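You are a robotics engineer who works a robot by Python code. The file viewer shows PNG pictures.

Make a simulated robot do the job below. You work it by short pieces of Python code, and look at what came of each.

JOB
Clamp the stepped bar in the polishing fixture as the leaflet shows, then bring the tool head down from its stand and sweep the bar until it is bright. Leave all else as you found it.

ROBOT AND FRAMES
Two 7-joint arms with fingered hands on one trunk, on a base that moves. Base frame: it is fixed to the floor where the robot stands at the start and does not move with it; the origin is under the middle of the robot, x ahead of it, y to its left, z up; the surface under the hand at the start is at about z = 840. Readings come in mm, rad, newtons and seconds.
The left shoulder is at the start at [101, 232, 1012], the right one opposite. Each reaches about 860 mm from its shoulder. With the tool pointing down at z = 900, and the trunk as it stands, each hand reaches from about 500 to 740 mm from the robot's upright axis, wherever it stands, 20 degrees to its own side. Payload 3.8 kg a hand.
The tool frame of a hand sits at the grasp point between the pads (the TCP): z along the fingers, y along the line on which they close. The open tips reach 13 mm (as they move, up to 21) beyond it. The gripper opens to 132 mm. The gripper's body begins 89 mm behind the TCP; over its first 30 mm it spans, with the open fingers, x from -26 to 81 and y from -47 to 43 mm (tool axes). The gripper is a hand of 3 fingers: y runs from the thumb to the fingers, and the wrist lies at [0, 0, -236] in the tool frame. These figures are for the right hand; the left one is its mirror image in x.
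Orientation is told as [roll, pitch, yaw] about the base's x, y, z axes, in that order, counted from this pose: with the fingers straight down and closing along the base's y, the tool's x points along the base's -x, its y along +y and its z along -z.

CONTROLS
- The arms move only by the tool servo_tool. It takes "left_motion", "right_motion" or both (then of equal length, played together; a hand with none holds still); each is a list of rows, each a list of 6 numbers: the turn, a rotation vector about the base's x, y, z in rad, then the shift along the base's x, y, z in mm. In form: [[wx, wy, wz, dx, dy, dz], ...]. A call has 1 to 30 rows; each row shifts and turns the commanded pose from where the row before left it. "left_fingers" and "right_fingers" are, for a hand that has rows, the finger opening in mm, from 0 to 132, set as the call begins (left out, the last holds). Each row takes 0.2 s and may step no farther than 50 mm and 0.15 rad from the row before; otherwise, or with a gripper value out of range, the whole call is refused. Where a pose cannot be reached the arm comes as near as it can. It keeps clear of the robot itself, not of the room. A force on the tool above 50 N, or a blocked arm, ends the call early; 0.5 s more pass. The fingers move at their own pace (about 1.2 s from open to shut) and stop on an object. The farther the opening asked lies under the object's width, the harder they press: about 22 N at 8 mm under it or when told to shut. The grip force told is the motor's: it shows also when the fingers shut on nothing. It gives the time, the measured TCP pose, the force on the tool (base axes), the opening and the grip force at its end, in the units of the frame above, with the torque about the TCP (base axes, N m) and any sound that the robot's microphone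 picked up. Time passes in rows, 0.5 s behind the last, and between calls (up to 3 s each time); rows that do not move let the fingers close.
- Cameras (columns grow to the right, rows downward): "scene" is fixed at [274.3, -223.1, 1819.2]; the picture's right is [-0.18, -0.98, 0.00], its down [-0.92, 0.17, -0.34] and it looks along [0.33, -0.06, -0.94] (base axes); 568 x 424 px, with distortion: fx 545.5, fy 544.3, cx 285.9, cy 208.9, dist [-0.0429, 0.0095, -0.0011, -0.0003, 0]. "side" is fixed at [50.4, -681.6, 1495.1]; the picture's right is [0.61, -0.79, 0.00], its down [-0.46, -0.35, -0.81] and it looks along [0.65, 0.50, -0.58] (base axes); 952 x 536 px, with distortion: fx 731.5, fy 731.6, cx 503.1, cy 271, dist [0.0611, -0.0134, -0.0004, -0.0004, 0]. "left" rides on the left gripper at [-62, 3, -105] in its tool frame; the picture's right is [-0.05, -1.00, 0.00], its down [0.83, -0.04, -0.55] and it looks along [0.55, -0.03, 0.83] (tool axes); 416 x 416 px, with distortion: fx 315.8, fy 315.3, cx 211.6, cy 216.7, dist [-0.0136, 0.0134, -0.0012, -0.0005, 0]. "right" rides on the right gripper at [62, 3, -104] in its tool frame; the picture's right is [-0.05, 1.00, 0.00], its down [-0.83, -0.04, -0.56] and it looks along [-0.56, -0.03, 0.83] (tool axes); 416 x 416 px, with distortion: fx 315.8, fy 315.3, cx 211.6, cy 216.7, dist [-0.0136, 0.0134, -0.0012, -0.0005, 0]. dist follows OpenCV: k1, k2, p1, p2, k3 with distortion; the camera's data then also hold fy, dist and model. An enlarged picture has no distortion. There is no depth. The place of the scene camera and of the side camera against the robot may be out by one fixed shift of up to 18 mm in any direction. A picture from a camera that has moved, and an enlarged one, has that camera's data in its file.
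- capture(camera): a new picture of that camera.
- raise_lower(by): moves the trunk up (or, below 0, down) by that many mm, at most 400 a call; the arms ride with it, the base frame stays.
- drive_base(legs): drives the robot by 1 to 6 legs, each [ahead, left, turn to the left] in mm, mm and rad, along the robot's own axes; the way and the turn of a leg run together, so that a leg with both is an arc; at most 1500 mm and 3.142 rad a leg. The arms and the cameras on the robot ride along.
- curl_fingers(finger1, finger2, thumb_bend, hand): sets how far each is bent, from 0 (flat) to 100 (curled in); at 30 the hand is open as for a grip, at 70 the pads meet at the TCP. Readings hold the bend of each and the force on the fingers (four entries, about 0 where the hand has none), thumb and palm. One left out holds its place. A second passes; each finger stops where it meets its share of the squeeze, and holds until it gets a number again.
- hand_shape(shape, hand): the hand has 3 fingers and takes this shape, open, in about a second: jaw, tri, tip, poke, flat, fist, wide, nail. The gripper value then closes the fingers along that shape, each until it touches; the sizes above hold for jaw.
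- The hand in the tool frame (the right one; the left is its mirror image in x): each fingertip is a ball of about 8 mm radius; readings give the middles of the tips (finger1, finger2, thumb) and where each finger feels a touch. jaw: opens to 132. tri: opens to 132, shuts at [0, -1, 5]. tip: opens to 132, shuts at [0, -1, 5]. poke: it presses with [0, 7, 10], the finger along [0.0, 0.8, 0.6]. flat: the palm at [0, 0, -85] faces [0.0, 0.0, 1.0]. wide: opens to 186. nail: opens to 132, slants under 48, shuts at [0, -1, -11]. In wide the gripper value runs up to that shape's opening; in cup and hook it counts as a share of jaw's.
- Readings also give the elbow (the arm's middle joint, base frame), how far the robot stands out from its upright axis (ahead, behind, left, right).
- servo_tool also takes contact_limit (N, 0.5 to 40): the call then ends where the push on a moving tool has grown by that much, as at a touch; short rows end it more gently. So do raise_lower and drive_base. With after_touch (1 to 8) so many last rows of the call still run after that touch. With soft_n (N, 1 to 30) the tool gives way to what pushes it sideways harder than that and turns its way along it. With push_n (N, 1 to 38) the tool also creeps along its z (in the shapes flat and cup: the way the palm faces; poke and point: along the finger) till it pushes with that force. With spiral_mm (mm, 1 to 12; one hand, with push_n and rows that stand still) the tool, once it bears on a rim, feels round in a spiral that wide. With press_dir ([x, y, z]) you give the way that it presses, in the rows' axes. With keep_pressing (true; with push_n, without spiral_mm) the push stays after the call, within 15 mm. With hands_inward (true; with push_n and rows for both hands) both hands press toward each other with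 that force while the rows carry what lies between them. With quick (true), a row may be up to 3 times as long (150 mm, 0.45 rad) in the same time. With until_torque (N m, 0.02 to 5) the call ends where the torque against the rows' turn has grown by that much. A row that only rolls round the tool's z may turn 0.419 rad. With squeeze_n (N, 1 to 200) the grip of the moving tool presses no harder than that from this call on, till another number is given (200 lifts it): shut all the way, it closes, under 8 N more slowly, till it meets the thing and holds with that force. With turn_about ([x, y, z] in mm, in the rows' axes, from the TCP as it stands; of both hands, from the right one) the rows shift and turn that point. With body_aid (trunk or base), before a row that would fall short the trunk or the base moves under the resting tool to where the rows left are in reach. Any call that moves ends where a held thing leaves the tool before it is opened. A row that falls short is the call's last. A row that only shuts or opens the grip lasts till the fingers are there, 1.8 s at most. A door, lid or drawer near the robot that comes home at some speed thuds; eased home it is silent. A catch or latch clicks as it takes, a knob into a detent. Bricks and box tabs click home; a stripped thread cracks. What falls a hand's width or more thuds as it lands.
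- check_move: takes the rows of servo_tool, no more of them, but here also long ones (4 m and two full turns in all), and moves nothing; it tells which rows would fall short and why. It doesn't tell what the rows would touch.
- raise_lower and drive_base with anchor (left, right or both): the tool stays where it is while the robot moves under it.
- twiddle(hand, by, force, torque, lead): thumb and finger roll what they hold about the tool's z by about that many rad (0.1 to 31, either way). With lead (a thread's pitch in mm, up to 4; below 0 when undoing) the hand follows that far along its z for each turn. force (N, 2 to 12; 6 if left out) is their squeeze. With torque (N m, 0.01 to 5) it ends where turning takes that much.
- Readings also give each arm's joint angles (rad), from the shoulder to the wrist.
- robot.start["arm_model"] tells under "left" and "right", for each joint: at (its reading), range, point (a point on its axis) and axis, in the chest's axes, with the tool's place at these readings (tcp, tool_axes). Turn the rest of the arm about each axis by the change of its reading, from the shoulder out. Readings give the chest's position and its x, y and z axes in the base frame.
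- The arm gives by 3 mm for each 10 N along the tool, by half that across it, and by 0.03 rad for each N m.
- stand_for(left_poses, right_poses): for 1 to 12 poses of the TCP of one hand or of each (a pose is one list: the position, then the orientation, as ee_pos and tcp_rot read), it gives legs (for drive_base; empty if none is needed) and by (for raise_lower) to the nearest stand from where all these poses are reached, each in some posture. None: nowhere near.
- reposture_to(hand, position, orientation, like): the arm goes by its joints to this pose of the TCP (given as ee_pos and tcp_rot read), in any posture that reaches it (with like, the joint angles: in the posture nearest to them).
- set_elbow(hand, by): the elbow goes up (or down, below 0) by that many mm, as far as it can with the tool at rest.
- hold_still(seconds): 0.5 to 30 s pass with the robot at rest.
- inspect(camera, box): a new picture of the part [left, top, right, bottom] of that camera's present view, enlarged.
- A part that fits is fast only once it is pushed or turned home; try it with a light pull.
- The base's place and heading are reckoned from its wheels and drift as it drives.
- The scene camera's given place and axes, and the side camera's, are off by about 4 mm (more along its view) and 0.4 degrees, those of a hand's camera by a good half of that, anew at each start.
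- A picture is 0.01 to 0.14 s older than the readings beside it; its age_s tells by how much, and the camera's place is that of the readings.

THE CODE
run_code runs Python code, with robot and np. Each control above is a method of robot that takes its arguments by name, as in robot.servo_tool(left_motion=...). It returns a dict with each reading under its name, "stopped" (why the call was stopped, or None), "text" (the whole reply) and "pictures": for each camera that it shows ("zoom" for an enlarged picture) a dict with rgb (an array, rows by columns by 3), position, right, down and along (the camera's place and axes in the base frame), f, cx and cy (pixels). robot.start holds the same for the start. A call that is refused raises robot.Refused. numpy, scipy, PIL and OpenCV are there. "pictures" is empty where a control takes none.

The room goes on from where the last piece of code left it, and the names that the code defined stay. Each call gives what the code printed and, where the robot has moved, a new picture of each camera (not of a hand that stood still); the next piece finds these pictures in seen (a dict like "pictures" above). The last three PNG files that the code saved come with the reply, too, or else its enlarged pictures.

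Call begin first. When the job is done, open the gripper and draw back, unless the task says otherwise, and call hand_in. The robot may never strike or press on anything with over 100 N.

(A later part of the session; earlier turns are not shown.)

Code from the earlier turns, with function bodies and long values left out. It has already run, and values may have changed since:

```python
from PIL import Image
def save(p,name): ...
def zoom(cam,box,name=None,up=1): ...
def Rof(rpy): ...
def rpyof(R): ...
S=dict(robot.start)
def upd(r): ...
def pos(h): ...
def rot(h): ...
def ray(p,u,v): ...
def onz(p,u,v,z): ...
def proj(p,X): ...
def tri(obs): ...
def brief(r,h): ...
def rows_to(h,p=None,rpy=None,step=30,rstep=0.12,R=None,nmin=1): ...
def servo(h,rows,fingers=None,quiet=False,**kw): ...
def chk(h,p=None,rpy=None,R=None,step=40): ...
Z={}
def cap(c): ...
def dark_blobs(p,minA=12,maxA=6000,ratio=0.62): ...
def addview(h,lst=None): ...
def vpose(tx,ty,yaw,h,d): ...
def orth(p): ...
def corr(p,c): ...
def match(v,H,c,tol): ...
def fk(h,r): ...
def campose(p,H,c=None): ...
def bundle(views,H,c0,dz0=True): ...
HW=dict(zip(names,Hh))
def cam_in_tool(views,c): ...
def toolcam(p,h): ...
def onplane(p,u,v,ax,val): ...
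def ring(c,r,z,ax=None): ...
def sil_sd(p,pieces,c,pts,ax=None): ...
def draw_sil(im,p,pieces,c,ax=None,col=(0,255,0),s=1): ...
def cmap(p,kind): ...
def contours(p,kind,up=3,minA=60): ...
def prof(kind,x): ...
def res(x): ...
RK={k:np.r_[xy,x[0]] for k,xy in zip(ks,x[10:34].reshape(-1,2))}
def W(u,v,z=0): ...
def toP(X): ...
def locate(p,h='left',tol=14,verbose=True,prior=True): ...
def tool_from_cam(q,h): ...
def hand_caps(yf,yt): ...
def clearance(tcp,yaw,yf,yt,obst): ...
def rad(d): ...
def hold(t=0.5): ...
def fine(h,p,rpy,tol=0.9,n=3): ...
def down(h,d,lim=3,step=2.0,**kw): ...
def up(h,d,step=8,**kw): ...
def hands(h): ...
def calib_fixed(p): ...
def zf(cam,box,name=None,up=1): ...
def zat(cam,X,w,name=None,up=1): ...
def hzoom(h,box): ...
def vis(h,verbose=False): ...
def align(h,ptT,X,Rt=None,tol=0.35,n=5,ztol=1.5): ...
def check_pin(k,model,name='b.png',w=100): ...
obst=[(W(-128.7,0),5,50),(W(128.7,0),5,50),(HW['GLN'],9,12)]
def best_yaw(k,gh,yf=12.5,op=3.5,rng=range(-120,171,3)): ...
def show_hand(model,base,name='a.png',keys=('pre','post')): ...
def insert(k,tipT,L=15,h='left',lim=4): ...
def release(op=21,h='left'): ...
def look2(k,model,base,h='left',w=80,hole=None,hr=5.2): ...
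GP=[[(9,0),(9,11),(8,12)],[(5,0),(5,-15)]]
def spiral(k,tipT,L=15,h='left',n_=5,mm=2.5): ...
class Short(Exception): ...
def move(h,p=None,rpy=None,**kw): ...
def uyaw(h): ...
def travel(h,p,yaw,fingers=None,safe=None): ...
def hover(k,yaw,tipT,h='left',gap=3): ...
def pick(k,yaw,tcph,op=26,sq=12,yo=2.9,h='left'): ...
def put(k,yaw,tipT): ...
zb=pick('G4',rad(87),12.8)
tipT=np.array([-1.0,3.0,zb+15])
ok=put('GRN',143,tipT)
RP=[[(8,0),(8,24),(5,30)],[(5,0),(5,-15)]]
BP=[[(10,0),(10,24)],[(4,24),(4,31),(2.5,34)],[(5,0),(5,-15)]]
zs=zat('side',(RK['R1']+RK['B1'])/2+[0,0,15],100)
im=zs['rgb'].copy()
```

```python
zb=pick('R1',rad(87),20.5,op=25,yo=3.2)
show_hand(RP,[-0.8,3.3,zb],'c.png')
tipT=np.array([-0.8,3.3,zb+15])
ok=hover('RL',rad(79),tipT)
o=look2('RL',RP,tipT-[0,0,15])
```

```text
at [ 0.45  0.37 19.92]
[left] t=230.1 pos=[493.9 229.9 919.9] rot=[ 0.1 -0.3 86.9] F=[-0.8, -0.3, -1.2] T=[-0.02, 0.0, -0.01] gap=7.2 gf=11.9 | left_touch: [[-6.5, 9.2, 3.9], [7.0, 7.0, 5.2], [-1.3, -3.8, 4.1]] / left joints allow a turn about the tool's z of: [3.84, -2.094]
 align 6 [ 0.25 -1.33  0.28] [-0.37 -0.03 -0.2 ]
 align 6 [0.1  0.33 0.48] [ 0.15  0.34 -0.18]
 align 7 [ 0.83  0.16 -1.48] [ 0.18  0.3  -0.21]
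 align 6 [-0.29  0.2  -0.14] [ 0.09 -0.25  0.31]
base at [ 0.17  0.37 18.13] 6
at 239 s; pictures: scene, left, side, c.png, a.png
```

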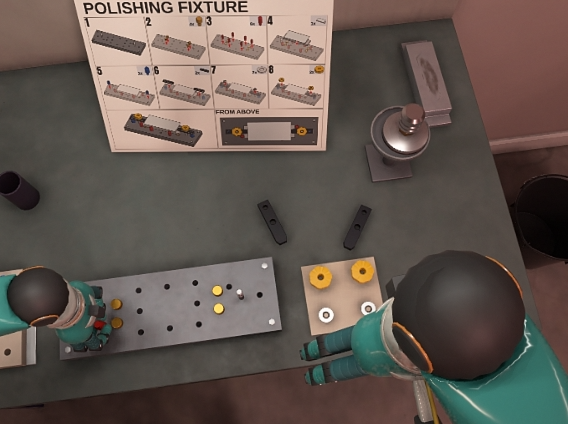

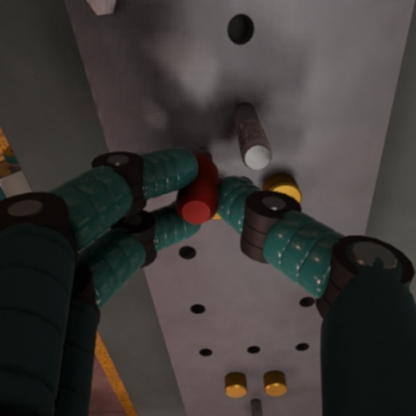

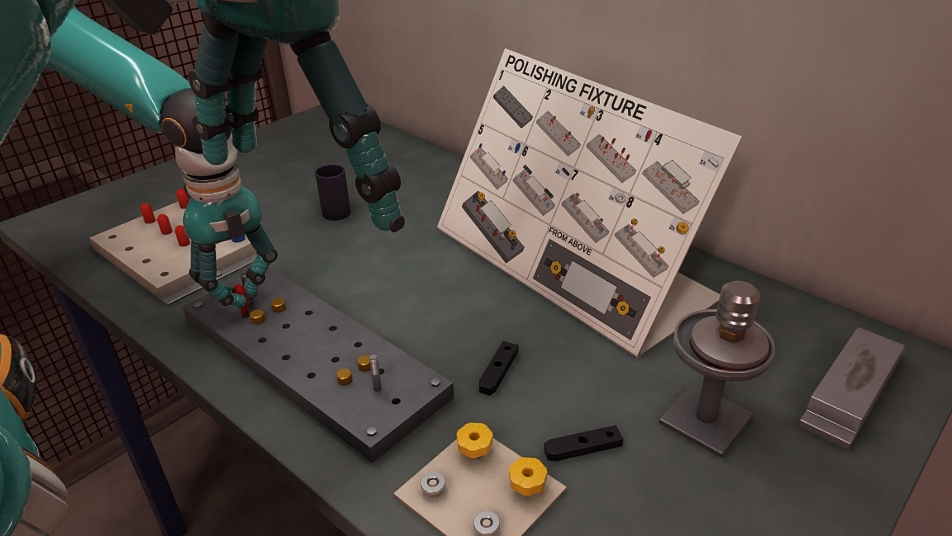

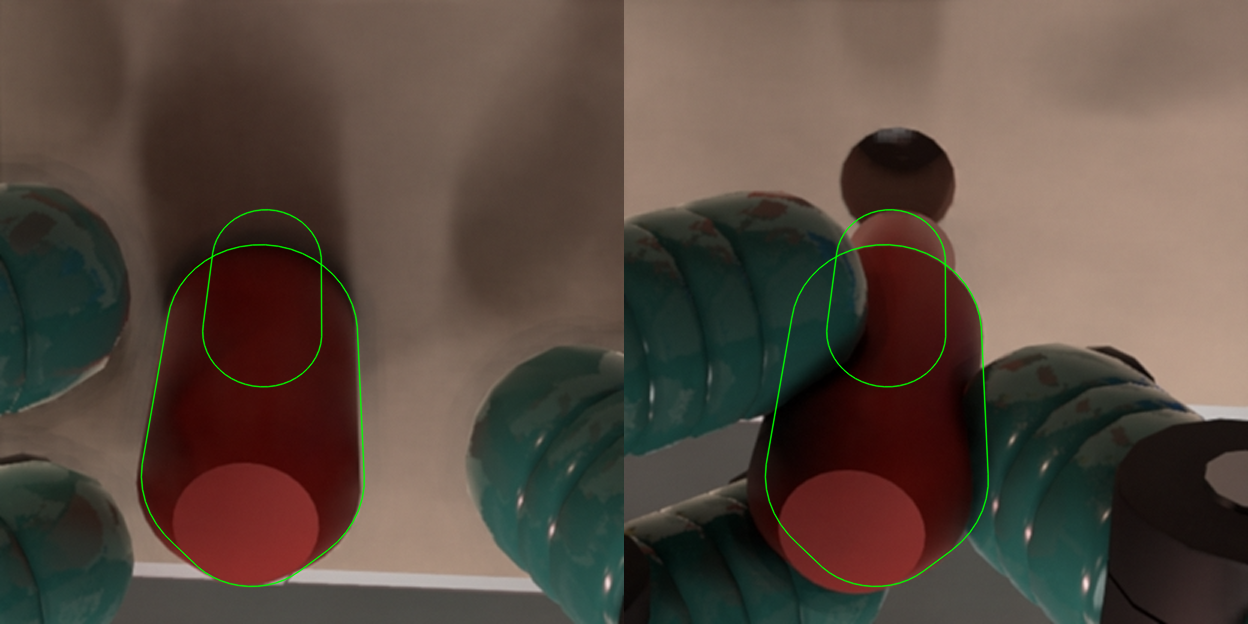

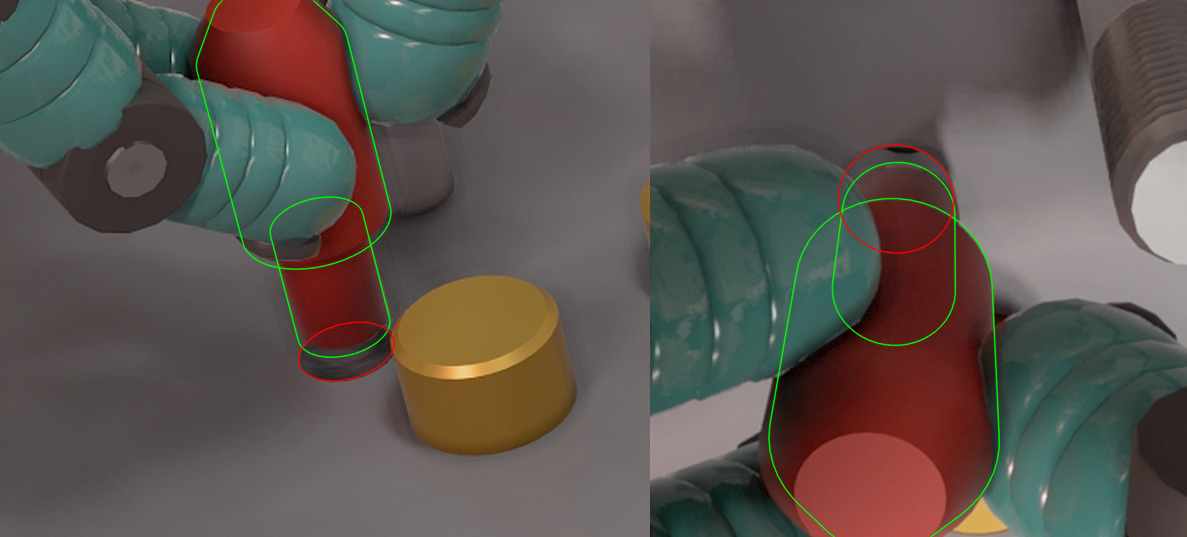

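```python
tipT=np.array([-0.8,2.8,zb+15])
align('left',tipT,HW['RL']+[0,0,2],None,tol=0.4,n=3)
ok=insert('RL',tipT)
if not ok: ok=spiral('RL',tipT)
print(ok)
if ok:
    release(17); obst.append((HW['RL'],8,30)); check_pin('RL',RP[:1])
```

```text
align 6 [-0.78  0.3  -1.13] [0. 0. 0.]
 align 6 [-0.28 -0.43 -1.16] [0. 0. 0.]
 align 6 [-0.16  0.79  0.68] [0. 0. 0.]
[left] t=245.4 pos=[445.6  60.6 885.4] rot=[ 0.2  0.2 78.6] F=[-0.6, -0.4, 0.2] T=[0.0, 0.01, -0.01] gap=7.3 gf=11.6 STOPPED: stopped in row 20 (left hand): the force on the tool changed by as much as was asked; the commanded pose now lies on the row's line, as far along as the tool got | left_touch: [[-7.1, 8.3, 4.1], [7.0, 6.1, 4.0], [-0.5, -4.3, 3.9]] / left joints allow a turn about the tool's z of: [4.189, -2.269] / stopped in row 20 (left hand): the force on the tool changed by as much as was asked; the commanded pose now lies on the row's line, as far along as the tool got
tip at [  0.12   0.41 -16.05] 7
True
[left] t=246.7 pos=[444.7  60.7 886. ] rot=[ 0.2  0.2 78.6] F=[-0.1, 0.0, 0.2] T=[0.02, 0.02, 0.03] gap=16.9 gf=0.0 | left_mean force: [0.4, -0.26, 0.3] / right_mean force: [-0.13, 0.07, -0.05] / left joints allow a turn about the tool's z of: [4.189, -2.269]
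at 249 s; pictures: scene, left, side, b.png
```

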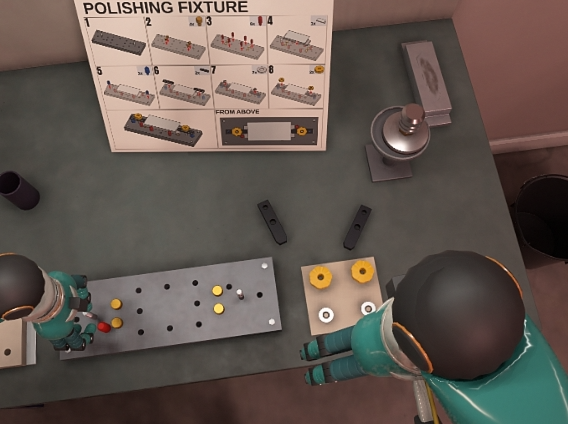

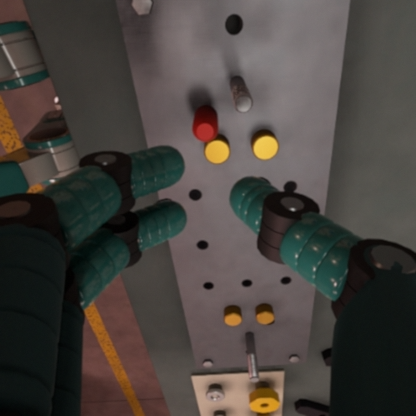

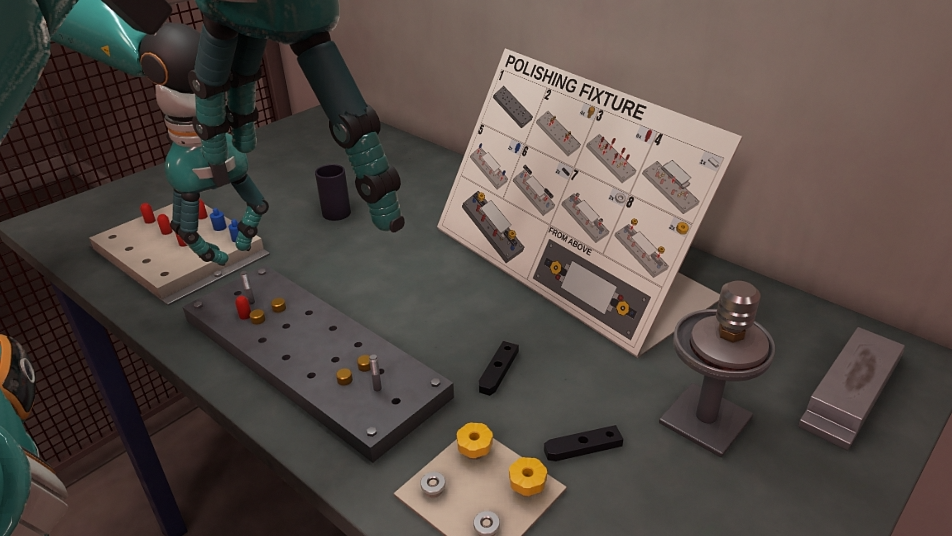

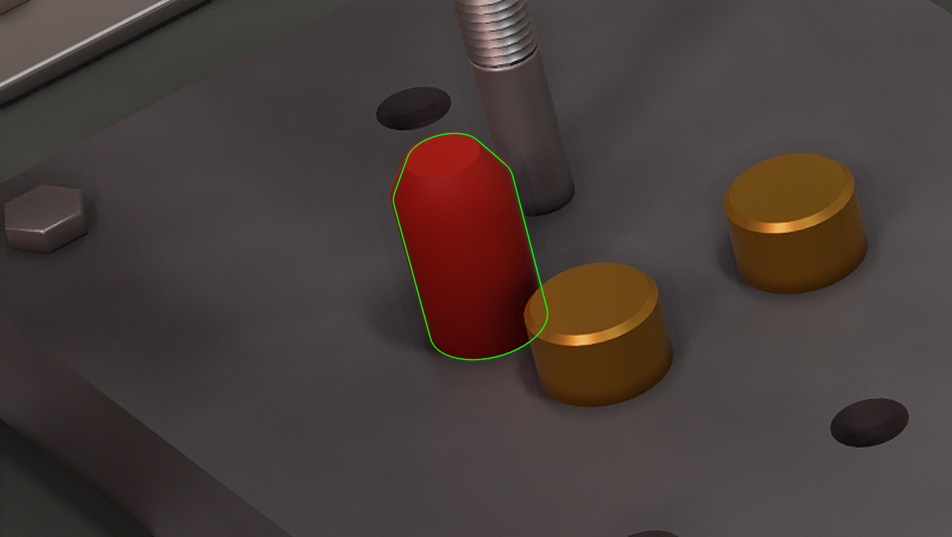

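```python
def red(src,k,yaw,op=18):
    zb=pick(src,rad(87),20.5,op=25,yo=3.2)
    show_hand(RP,[-0.8,3.3,zb],'c.png',keys=('post',))
    tipT=np.array([-0.8,2.9,zb+15])
    ok=put(k,yaw,tipT)
    if not ok: 
        look2(k,RP,tipT-[0,0,15]); raise Short('not in')
    release(op); obst.append((HW[k],8,30)); check_pin(k,RP[:1],name=k+'.png')
red('R2','RR',-101,17)
```

```text
at [-0.5  -1.41 19.92]
[left] t=260.5 pos=[498.6 279.9 923.2] rot=[ 0.  -0.2 86.9] F=[-1.3, -0.1, -1.1] T=[-0.03, 0.0, 0.0] gap=5.7 gf=8.7 | left_touch: [[-8.7, 9.1, 5.0], [6.3, 3.8, 5.1], [-1.8, -5.6, 4.5]] / left joints allow a turn about the tool's z of: [3.665, -2.269]
 align 5 [1.13 0.54 1.03] [-0.1   0.01  0.13]
 align 6 [ 0.69 -0.27  0.18] [0.02 0.03 0.1 ]
 align 7 [-0.37 -0.23 -2.31] [-0.04  0.03  0.12]
 align 7 [ 0.65 -0.42 -0.02] [-0.05  0.02  0.13]
 align 7 [ 0.79  0.58 -0.35] [-0.04  0.05  0.13]
 align 7 [-0.4  -0.17 -0.39] [-0.01  0.01  0.12]
[left] t=280.4 pos=[ 471.4 -156.4  887.9] rot=[   0.     0.1 -101.1] F=[0.3, 0.4, 0.3] T=[0.01, 0.0, -0.04] gap=5.3 gf=12.4 STOPPED: stopped in row 21 (left hand): the force on the tool changed by as much as was asked; the commanded pose now lies on the row's line, as far along as the tool got | left_touch: [[-7.8, 7.6, 5.5], [6.0, 3.9, 5.8], [-1.0, -6.0, 4.3]] / left joints allow a turn about the tool's z of: [0.873, -5.061] / stopped in row 21 (left hand): the force on the tool changed by as much as was asked; the commanded pose now lies on the row's line, as far along as the tool got
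tip at [ -0.97   0.01 -14.45] 6
OK
[left] t=281.9 pos=[ 471.4 -156.6  887.6] rot=[   0.     0.1 -101.1] F=[-0.4, -0.2, 0.4] T=[0.02, 0.03, 0.01] gap=17.8 gf=0.0 | left_mean force: [0.02, 0.24, 0.35] / right_mean force: [0.0, 0.04, 0.04] / left joints allow a turn about the tool's z of: [0.873, -5.061]
at 285 s; pictures: scene, left, side, c.png, RR.png
```

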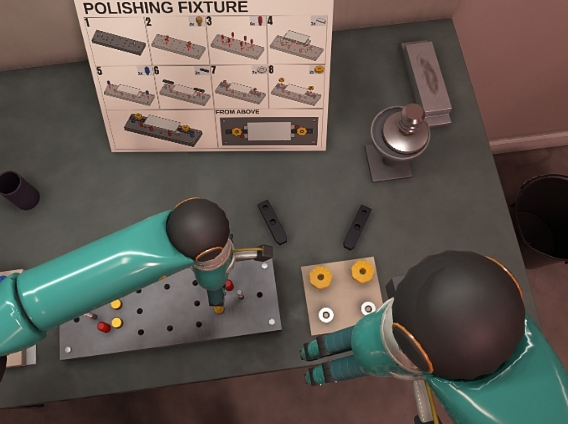

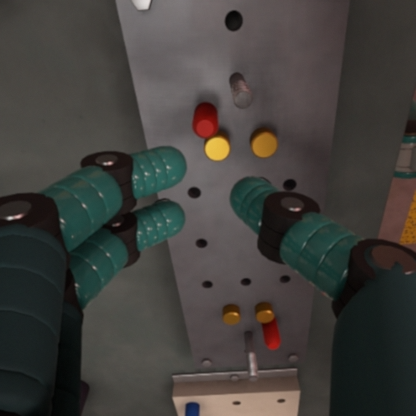

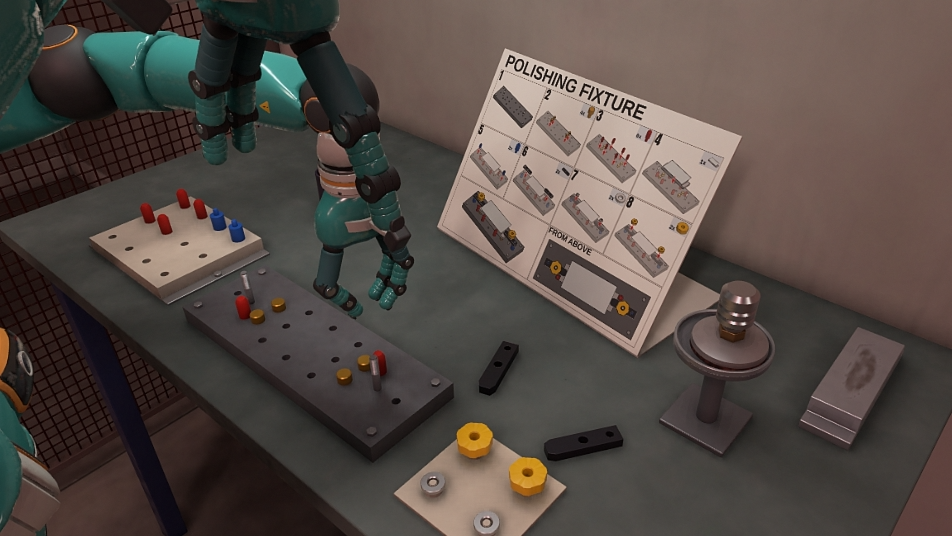

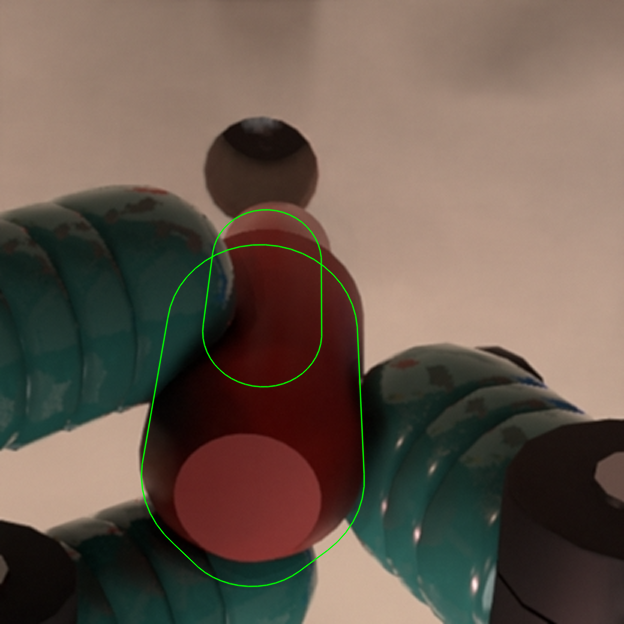

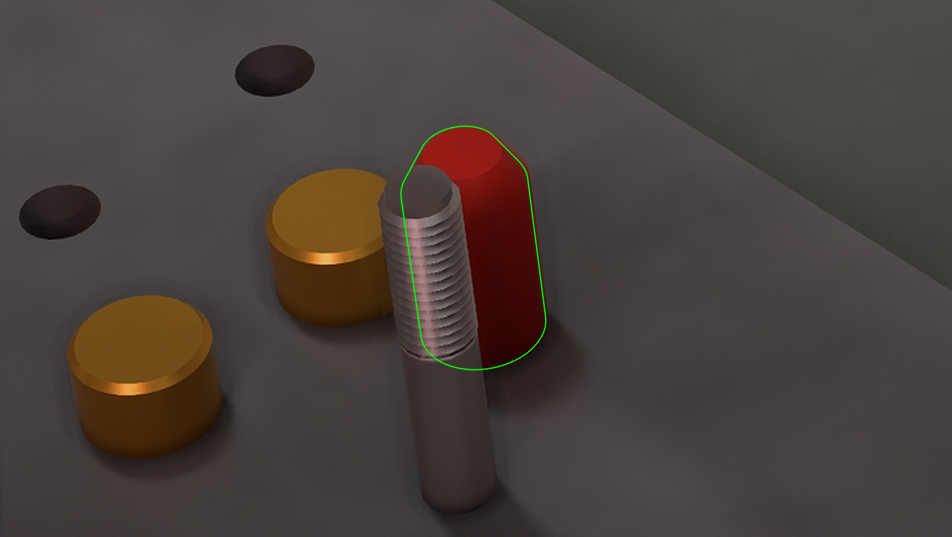

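```python
red('R3','RFL',110,20)
red('R4','RFR',62,20)
```

```text
at [-0.58  0.   21.02]
[left] t=300.0 pos=[500.2 329.7 924. ] rot=[ 0.3  0.1 86.9] F=[-0.2, 0.7, -0.2] T=[0.03, 0.02, -0.01] gap=6.9 gf=11.8 | left_touch: [[-6.8, 6.8, 4.4], [6.7, 8.7, 5.7], [0.7, -4.0, 4.5]] / left joints allow a turn about the tool's z of: [3.665, -2.443]
 align 4 [-0.06  0.49  0.14] [-0.27  0.18 -0.17]
 align 4 [-0.81  0.25 -3.35] [-0.24  0.15 -0.22]
 align 4 [-0.17  0.78 -0.14] [0.15 0.13 0.32]
 align 4 [1.39 0.55 0.24] [ 0.14 -0.44 -0.23]
 align 4 [-0.92 -0.74 -0.8 ] [-0.39  0.13  0.43]
[left] t=315.1 pos=[499.3   1.7 888. ] rot=[  0.    0.2 110.2] F=[0.2, 0.1, -0.2] T=[-0.04, 0.0, 0.03] gap=6.1 gf=12.2 STOPPED: stopped in row 19 (left hand): the force on the tool changed by as much as was asked; the commanded pose now lies on the row's line, as far along as the tool got | left_touch: [[-7.3, 7.6, 4.5], [7.1, 8.2, 5.2], [0.6, -5.3, 4.4]] / left joints allow a turn about the tool's z of: [4.538, -1.92] / stopped in row 19 (left hand): the force on the tool changed by as much as was asked; the commanded pose now lies on the row's line, as far along as the tool got
tip at [ -0.63  -0.05 -15.22] 2
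OK
[left] t=316.6 pos=[499.4   1.7 887.7] rot=[  0.    0.2 110.2] F=[0.7, 0.1, -0.4] T=[-0.01, -0.01, -0.03] gap=19.0 gf=0.1 | left_mean force: [-0.21, -0.06, 0.15] / right_mean force: [0.05, -0.1, -0.04] / left joints allow a turn about the tool's z of: [4.538, -1.92]
OFF by 4.6
[left] t=324.8 pos=[505.5 378.8 906.2] rot=[-0.1 -0.1 86.7] F=[0.5, 0.3, 0.4] T=[0.01, -0.02, -0.01] gap=23.3 gf=0.1 | left_mean force: [-0.19, 0.16, -0.18] / right_mean force: [-0.2, -0.02, -0.18] / left joints allow a turn about the tool's z of: [3.491, -2.443]
at [ 0.36 -0.85 18.92]
[left] t=331.6 pos=[504.5 379.8 920.9] rot=[-0.1  0.1 86.7] F=[-0.4, -0.1, -0.9] T=[0.0, 0.0, 0.04] gap=6.0 gf=11.7 | left_touch: [[-7.2, 8.4, 5.3], [7.7, 6.8, 5.0], [-0.2, -3.9, 4.2]] / left joints allow a turn about the tool's z of: [3.491, -2.618]
 align 4 [-0.68  0.29 -0.01] [-0.17 -0.26 -0.08]
 align 2 [-1.18  0.27 -2.65] [-0.15 -0.33 -0.14]
too few holes
[left] t=346.4 pos=[ 494.3 -101.9  885.5] rot=[ 0.3  0.  62.1] F=[0.1, 0.0, 2.1] T=[0.0, 0.01, -0.04] gap=6.1 gf=12.2 STOPPED: stopped in row 24 (left hand): the force on the tool changed by as much as was asked; the commanded pose now lies on the row's line, as far along as the tool got | left_touch: [[-7.0, 7.9, 4.8], [6.8, 6.9, 4.9], [0.5, -4.1, 4.1]] / left joints allow a turn about the tool's z of: [3.84, -2.269] / stopped in row 24 (left hand): the force on the tool changed by as much as was asked; the commanded pose now lies on the row's line, as far along as the tool got
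tip at [ -0.03   1.1  -15.51] 2
OK
[left] t=347.9 pos=[ 494.3 -101.9  885.2] rot=[ 0.3  0.  62.1] F=[0.3, 0.3, -0.2] T=[0.0, -0.01, -0.01] gap=20.3 gf=0.0 | left_mean force: [-0.22, 0.14, 0.67] / right_mean force: [-0.3, -0.25, 0.03] / left joints allow a turn about the tool's z of: [3.84, -2.269]
at 351 s; pictures: scene, left, side, RFL.png, c.png, RFR.png
```

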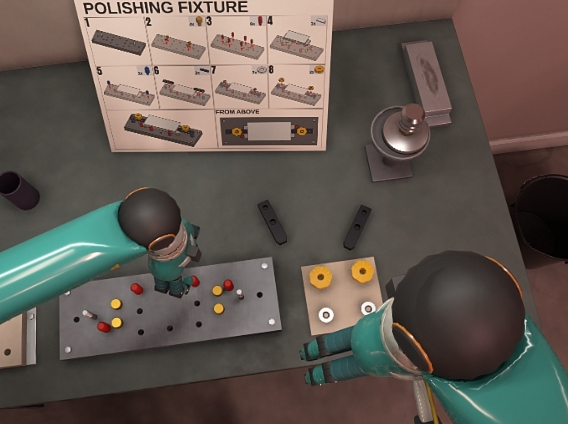

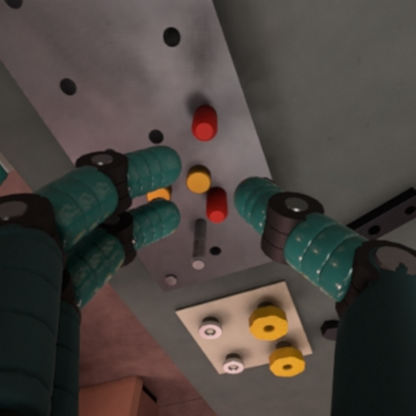

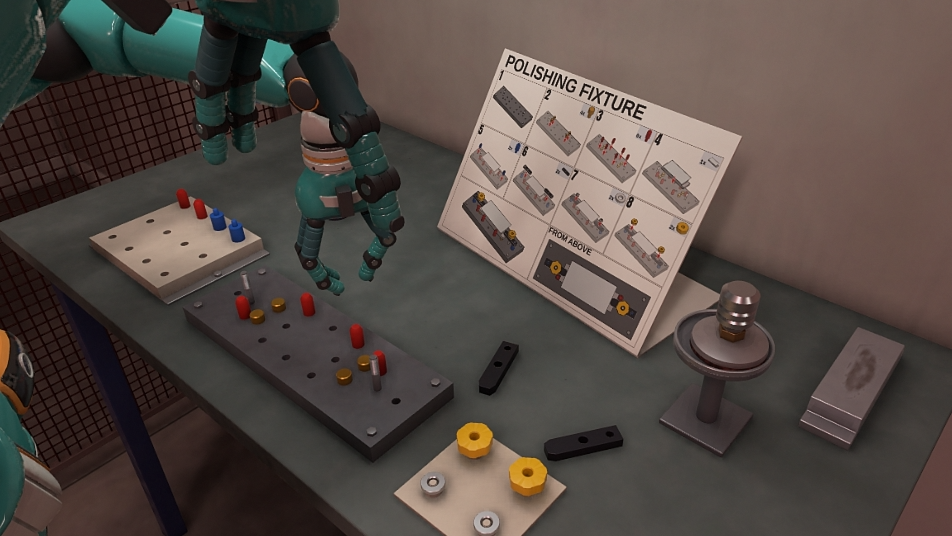

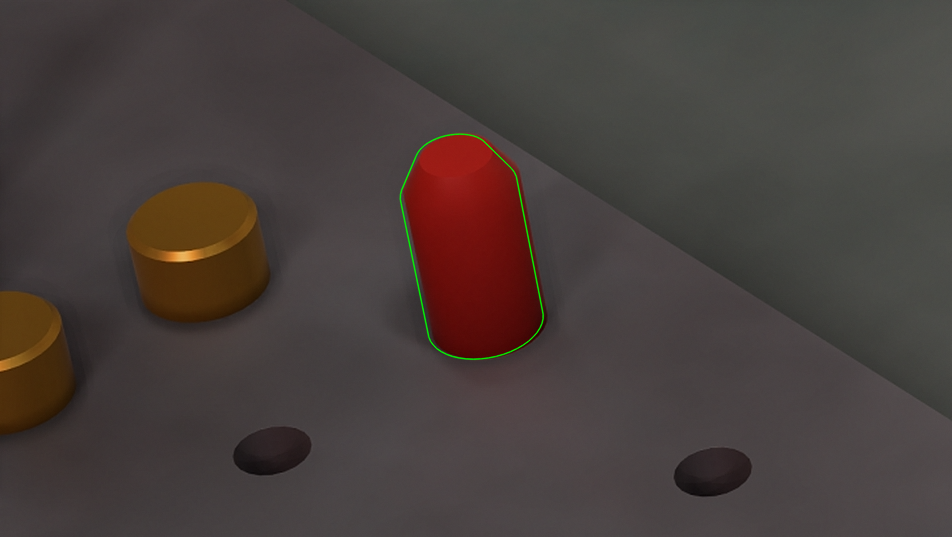

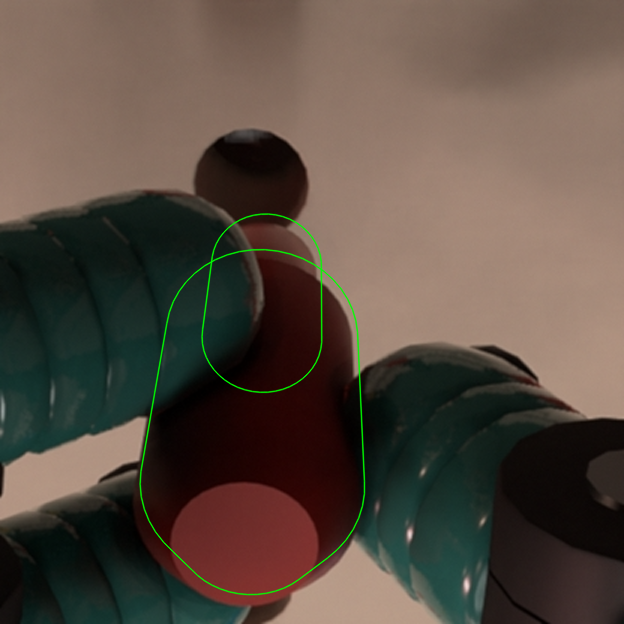

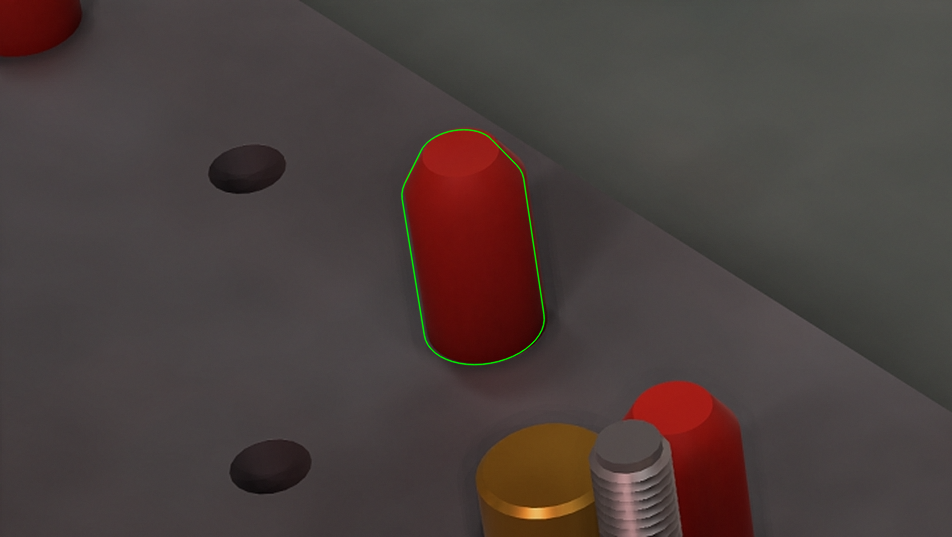

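```python
red('R5','RNL',84,20)
red('R6','RNR',92,20)
```

```text
at [ 1.62  0.39 21.32]
[left] t=363.5 pos=[560.4 327.  923.3] rot=[-0.1 -0.1 87. ] F=[0.1, 0.7, 0.4] T=[0.0, -0.02, 0.04] gap=7.5 gf=12.3 | left_touch: [[-6.8, 7.4, 4.9], [6.9, 6.2, 4.8], [-0.7, -5.0, 3.1]] / left joints allow a turn about the tool's z of: [3.491, -2.618]
 align 4 [-0.13 -1.98  0.45] [ 0.08  0.29 -0.13]
 align 3 [-0.85  0.16  0.29] [ 0.01  0.31 -0.1 ]
 align 3 [ 0.42  0.56 -2.86] [-0.03  0.24 -0.08]
 align 4 [-0.55  0.54  0.35] [-0.02  0.26 -0.12]
 align 4 [-0.66 -0.39  0.49] [-0.06  0.24 -0.1 ]
 align 4 [ 0.29 -0.59  0.88] [ 0.03  0.33 -0.09]
[left] t=380.3 pos=[426.3   1.9 887.3] rot=[ 0.2 -0.1 84.2] F=[0.2, 0.6, 1.0] T=[0.0, 0.0, 0.04] gap=7.0 gf=11.6 STOPPED: stopped in row 22 (left hand): the force on the tool changed by as much as was asked; the commanded pose now lies on the row's line, as far along as the tool got | left_touch: [[-6.7, 7.3, 5.0], [7.0, 5.3, 4.1], [-0.6, -5.1, 3.3]] / left joints allow a turn about the tool's z of: [4.363, -2.269] / stopped in row 22 (left hand): the force on the tool changed by as much as was asked; the commanded pose now lies on the row's line, as far along as the tool got
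tip at [  0.76  -0.4  -16.43] 4
OK
[left] t=381.8 pos=[426.3   1.9 886.9] rot=[ 0.1 -0.1 84.2] F=[0.4, -0.2, 0.1] T=[0.0, -0.01, 0.01] gap=20.2 gf=0.0 | left_mean force: [0.01, 0.13, 0.45] / right_mean force: [-0.08, 0.1, 0.01] / left joints allow a turn about the tool's z of: [4.363, -2.269]
at [ 0.84  0.7  21.62]
[left] t=396.8 pos=[562.1 376.6 923.7] rot=[-0.2 -0.1 87.3] F=[0.1, 0.7, -0.9] T=[0.02, 0.01, 0.01] gap=6.9 gf=12.2 | left_touch: [[-7.0, 8.1, 3.7], [7.0, 8.1, 4.8], [-0.3, -3.1, 3.1]] / left joints allow a turn about the tool's z of: [3.316, -2.618]
 align 4 [-0.87  0.35 -1.09] [ 0.11  0.18 -0.28]
 align 3 [-0.24 -0.58 -3.9 ] [ 0.17  0.28 -0.29]
 align 3 [-0.27  0.1  -0.45] [ 0.02 -0.34  0.28]
[left] t=411.6 pos=[422.1 -96.4 887.9] rot=[ 0.3 -0.1 91.8] F=[1.4, -0.1, 1.6] T=[-0.01, -0.02, -0.03] gap=5.1 gf=12.5 STOPPED: stopped in row 21 (left hand): the force on the tool changed by as much as was asked; the commanded pose now lies on the row's line, as far along as the tool got | left_touch: [[-7.1, 7.3, 4.2], [6.7, 7.5, 5.4], [0.4, -4.5, 3.6]] / left joints allow a turn about the tool's z of: [4.538, -2.269] / stopped in row 21 (left hand): the force on the tool changed by as much as was asked; the commanded pose now lies on the row's line, as far along as the tool got
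tip at [ -0.57   2.62 -15.43] 0
OK
[left] t=413.2 pos=[421.9 -96.6 887.6] rot=[ 0.3 -0.1 91.8] F=[0.2, 1.1, 0.9] T=[0.03, 0.0, -0.02] gap=20.5 gf=0.0 | left_mean force: [0.5, 0.09, 0.55] / right_mean force: [0.07, 0.17, -0.01] / left joints allow a turn about the tool's z of: [4.538, -2.269]
at 416 s; pictures: scene, left, side, RNL.png, c.png, RNR.png
```

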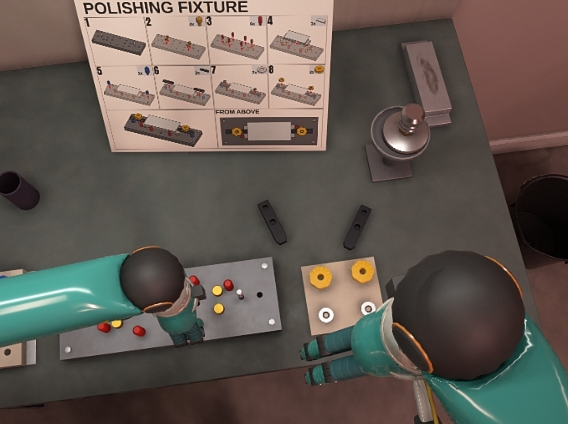

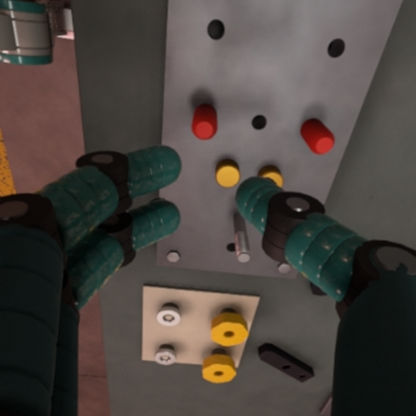

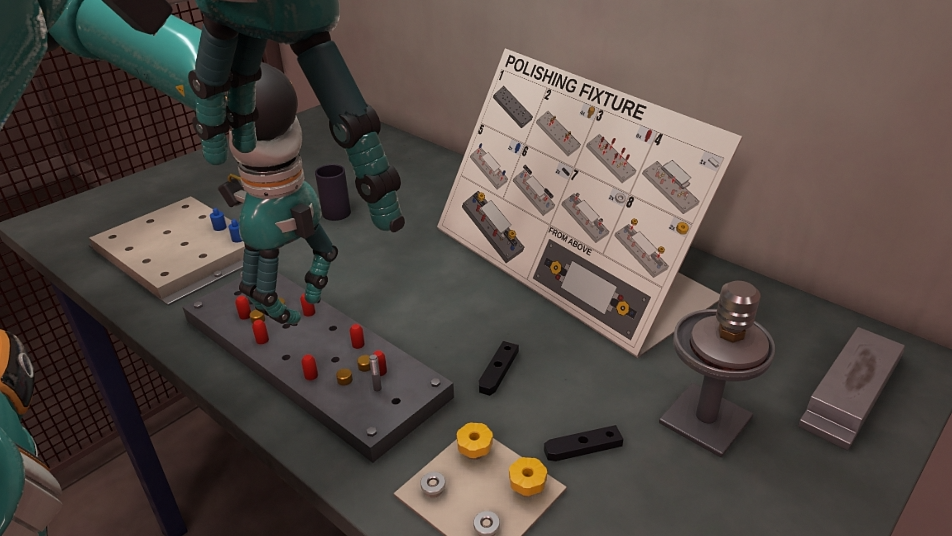

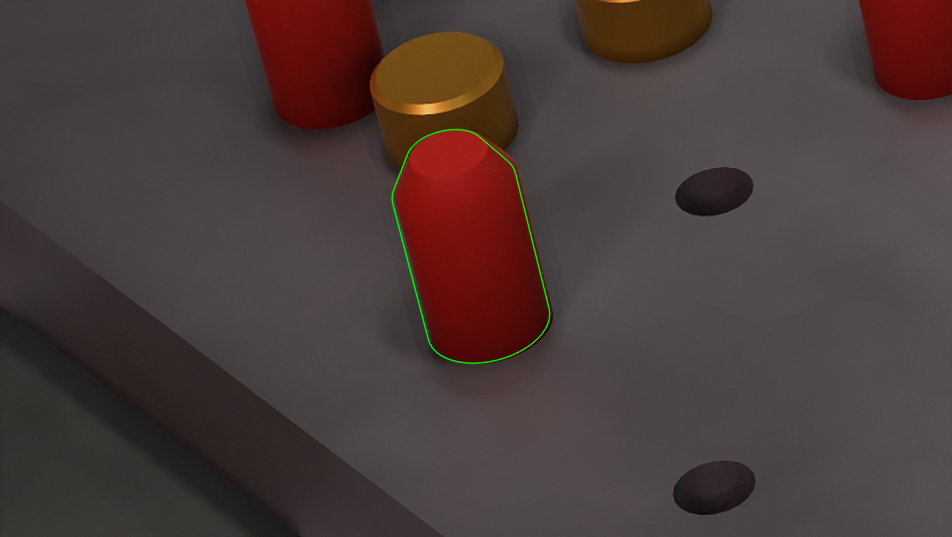

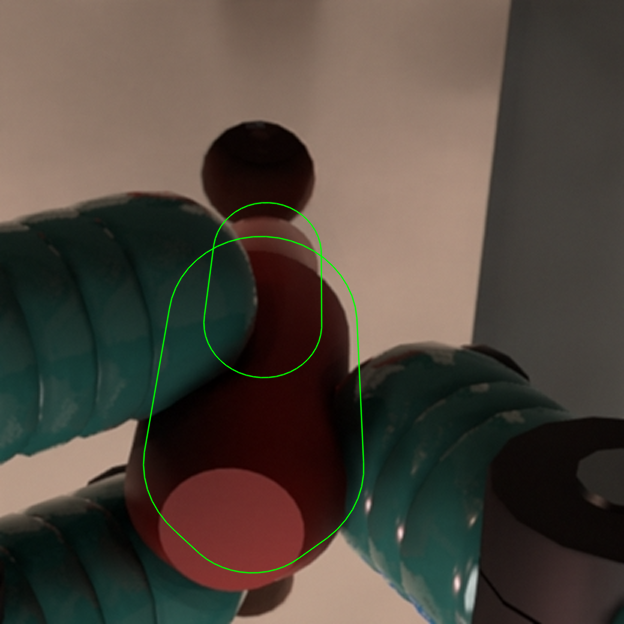

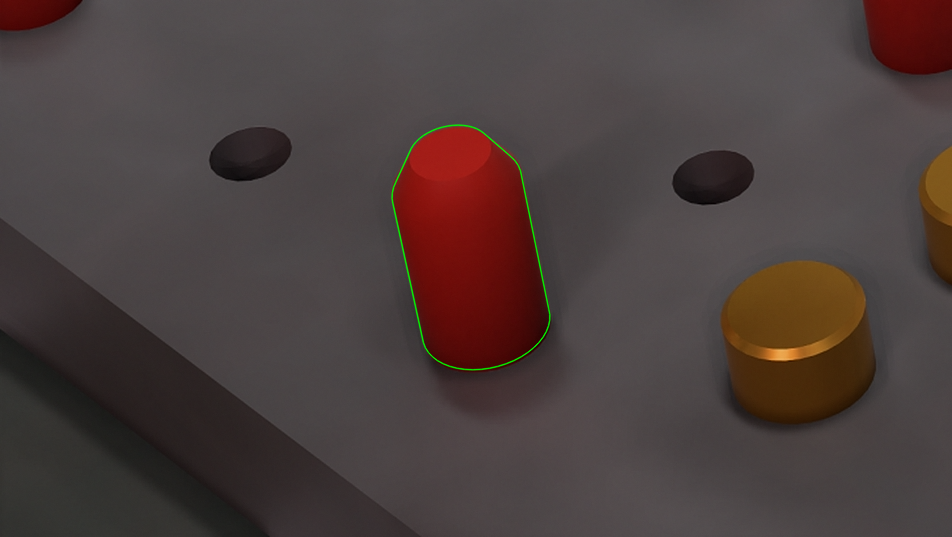

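```python
travel('left',[420,330,0],rad(60),safe=1020)
Z['bs']=zf('side',[770,315,940,455],'a.png',1.4)
Z['bc']=zf('scene',[365,30,495,135],'b.png',2)
```

```text
at 421 s; pictures: scene, left, side, a.png, b.png
```

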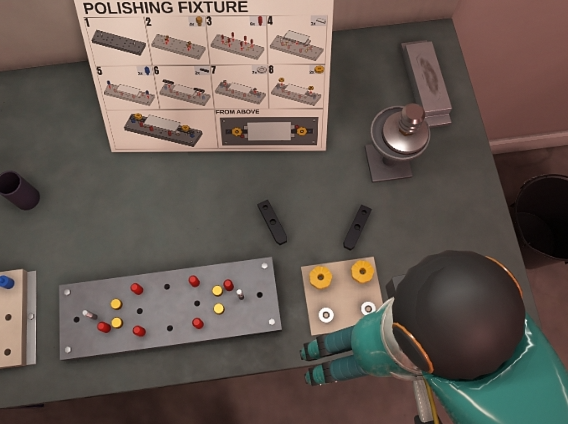

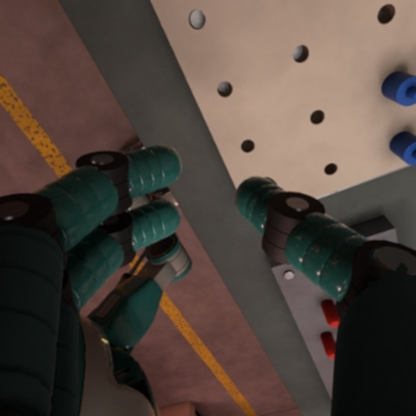

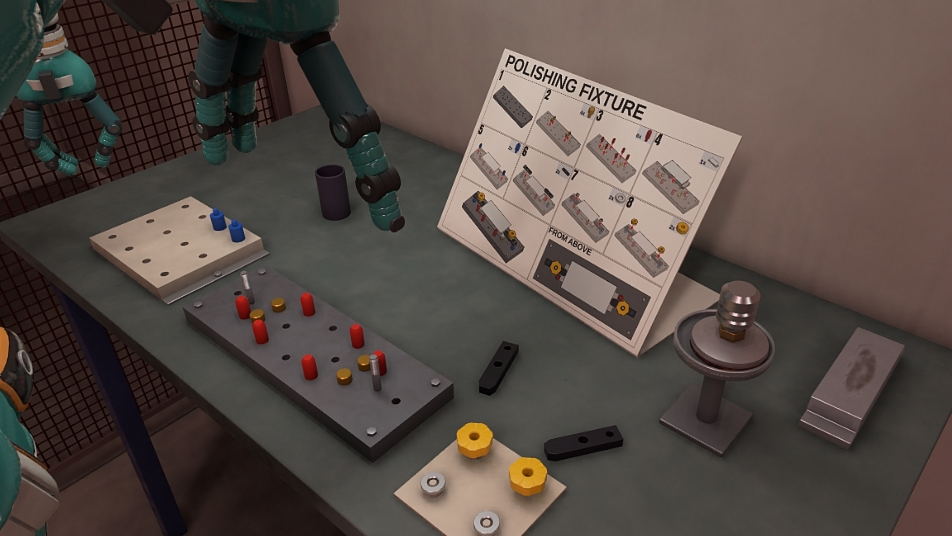

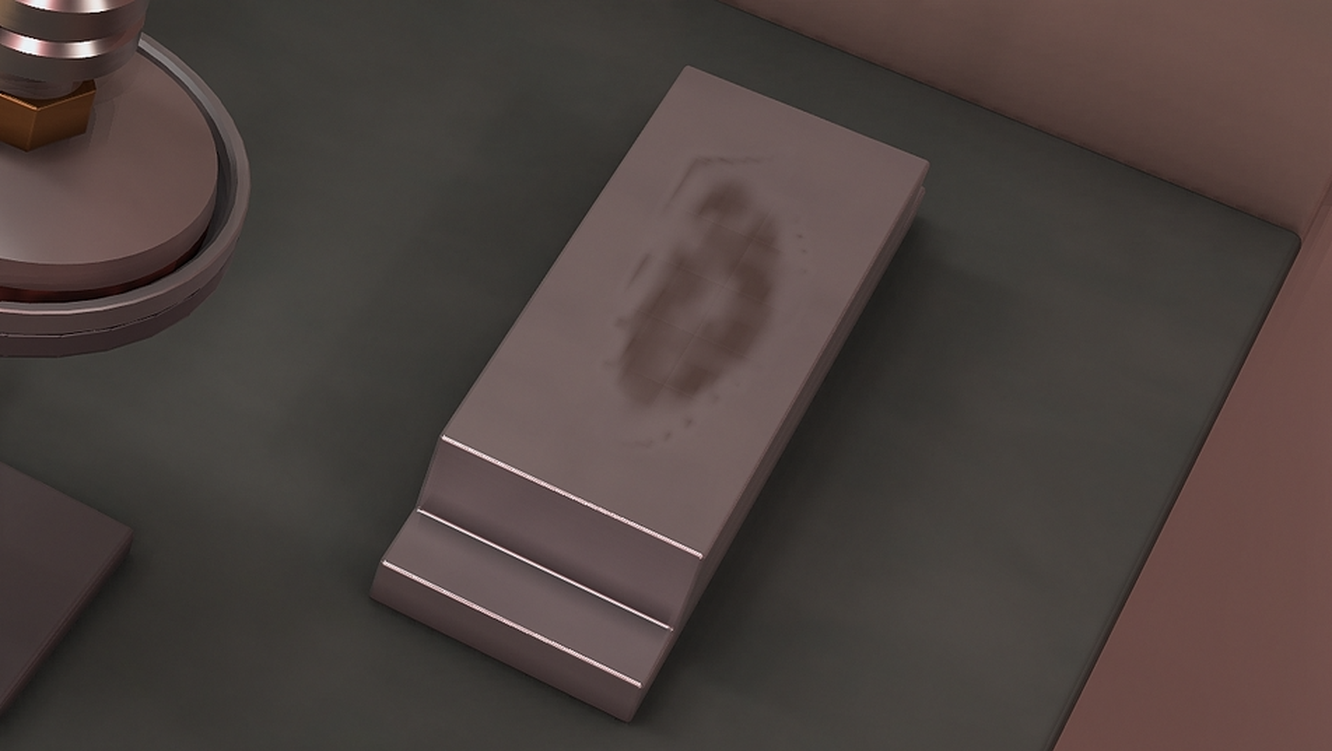

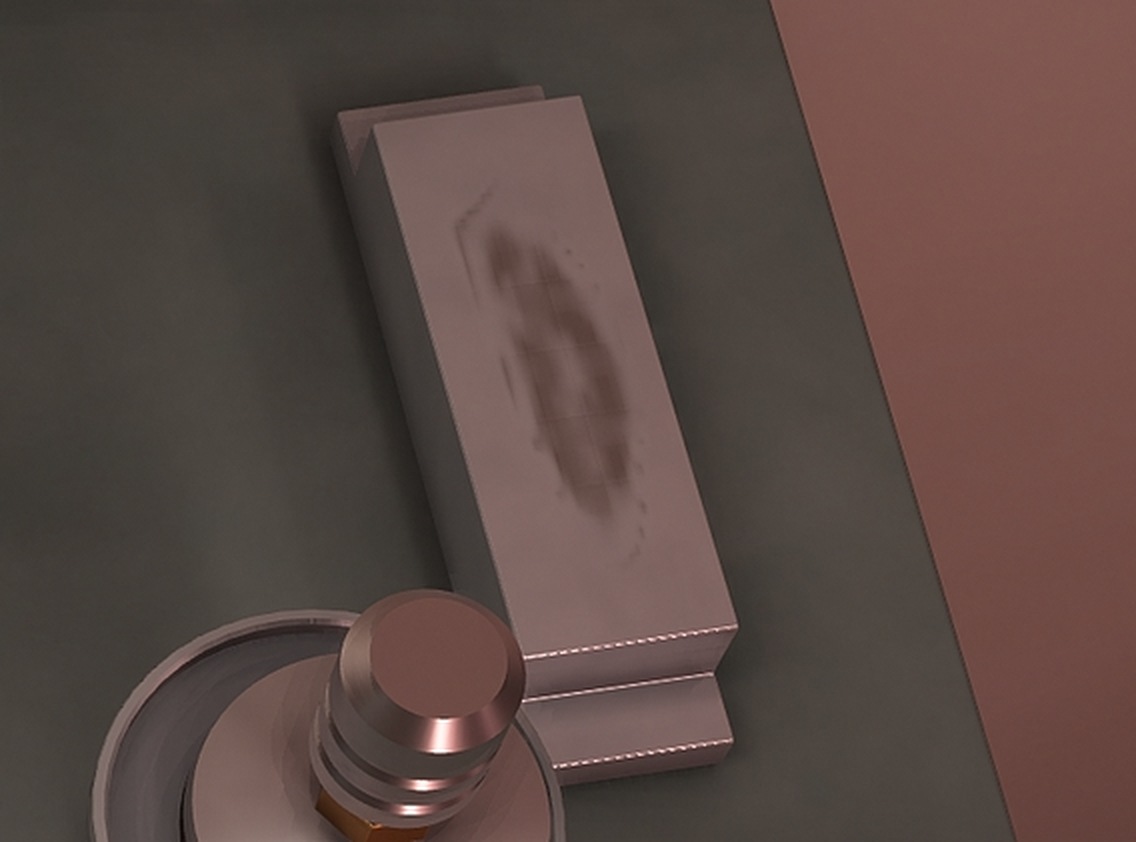

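```python
def px(key,u,v,s): return (Z[key],(u+.5)/s-.5,(v+.5)/s-.5)
B={}
for n,a,b in [('tFL',(687,66),(374,125)),('tFR',(930,162),(581,96)),('tNR',(703,556),(738,626)),('sNR',(641,685),(733,739)),('bNR',(630,721),(727,762)),('iNR',(672,628),(714,673))]:
    B[n],e=tri([px('bs',*a,1.4),px('bc',*b,2)]); print(n,B[n],e)
zt=np.mean([B[k][2] for k in('tFL','tFR','tNR')])
B['tNL']=onz(*px('bs',442,435,1.4),zt); print(B['tNL'])
BC=np.mean([B[k] for k in('tFL','tFR','tNR','tNL')],0); d=(B['tFL']+B['tFR']-B['tNL']-B['tNR'])/2
print(BC,np.linalg.norm(d),np.degrees(np.arctan2(d[1],d[0])),np.linalg.norm(B['tFL']-B['tFR']))
print(onz(*px('bs',1300,238,1.4),843),onz(*px('bs',720,0,1.4),843),onz(*px('bs',1052,750,1.4),843))
yb=np.arctan2(d[1],d[0])
for yy in (yb,yb-np.pi):
  r=robot.stand_for(right_poses=[[BC[0],BC[1],865,0,0,float(yy)],[BC[0],BC[1],1000,0,0,float(yy)]]); print(r['text'])
print(S['stands out'],S['chest position'])
```

```text
tFL [ 902.82 -594.41  876.01] [0.5 0.5]
tFR [ 901.32 -649.88  876.26] [0.51 0.51]
tNR [ 741.83 -644.81  876.51] [0.48 0.48]
sNR [ 721.89 -644.16  854.43] [0.54 0.54]
bNR [ 720.17 -644.82  845.29] [0.51 0.51]
iNR [ 740.57 -644.5   855.46] [0.41 0.41]
[ 743.33 -589.51  876.26]
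[ 822.32 -619.65  876.26] 159.5692491595337 -1.7907021492619357 55.49385966313561
[ 971.81 -725.61  843.  ] [ 980.41 -588.34  843.  ] [ 767.57 -716.45  843.  ]
legs: [[225.0, -225.0, 0.0], [0.0, 0.0, 0.262]]
by: 0.0
legs: [[225.0, -225.0, 0.0], [0.0, 0.0, 0.262]]
by: 0.0
[481.0, 280.0, 594.0, 501.0] [27.2, 0.6, 1120.0]
at 421 s; pictures: scene, side
```

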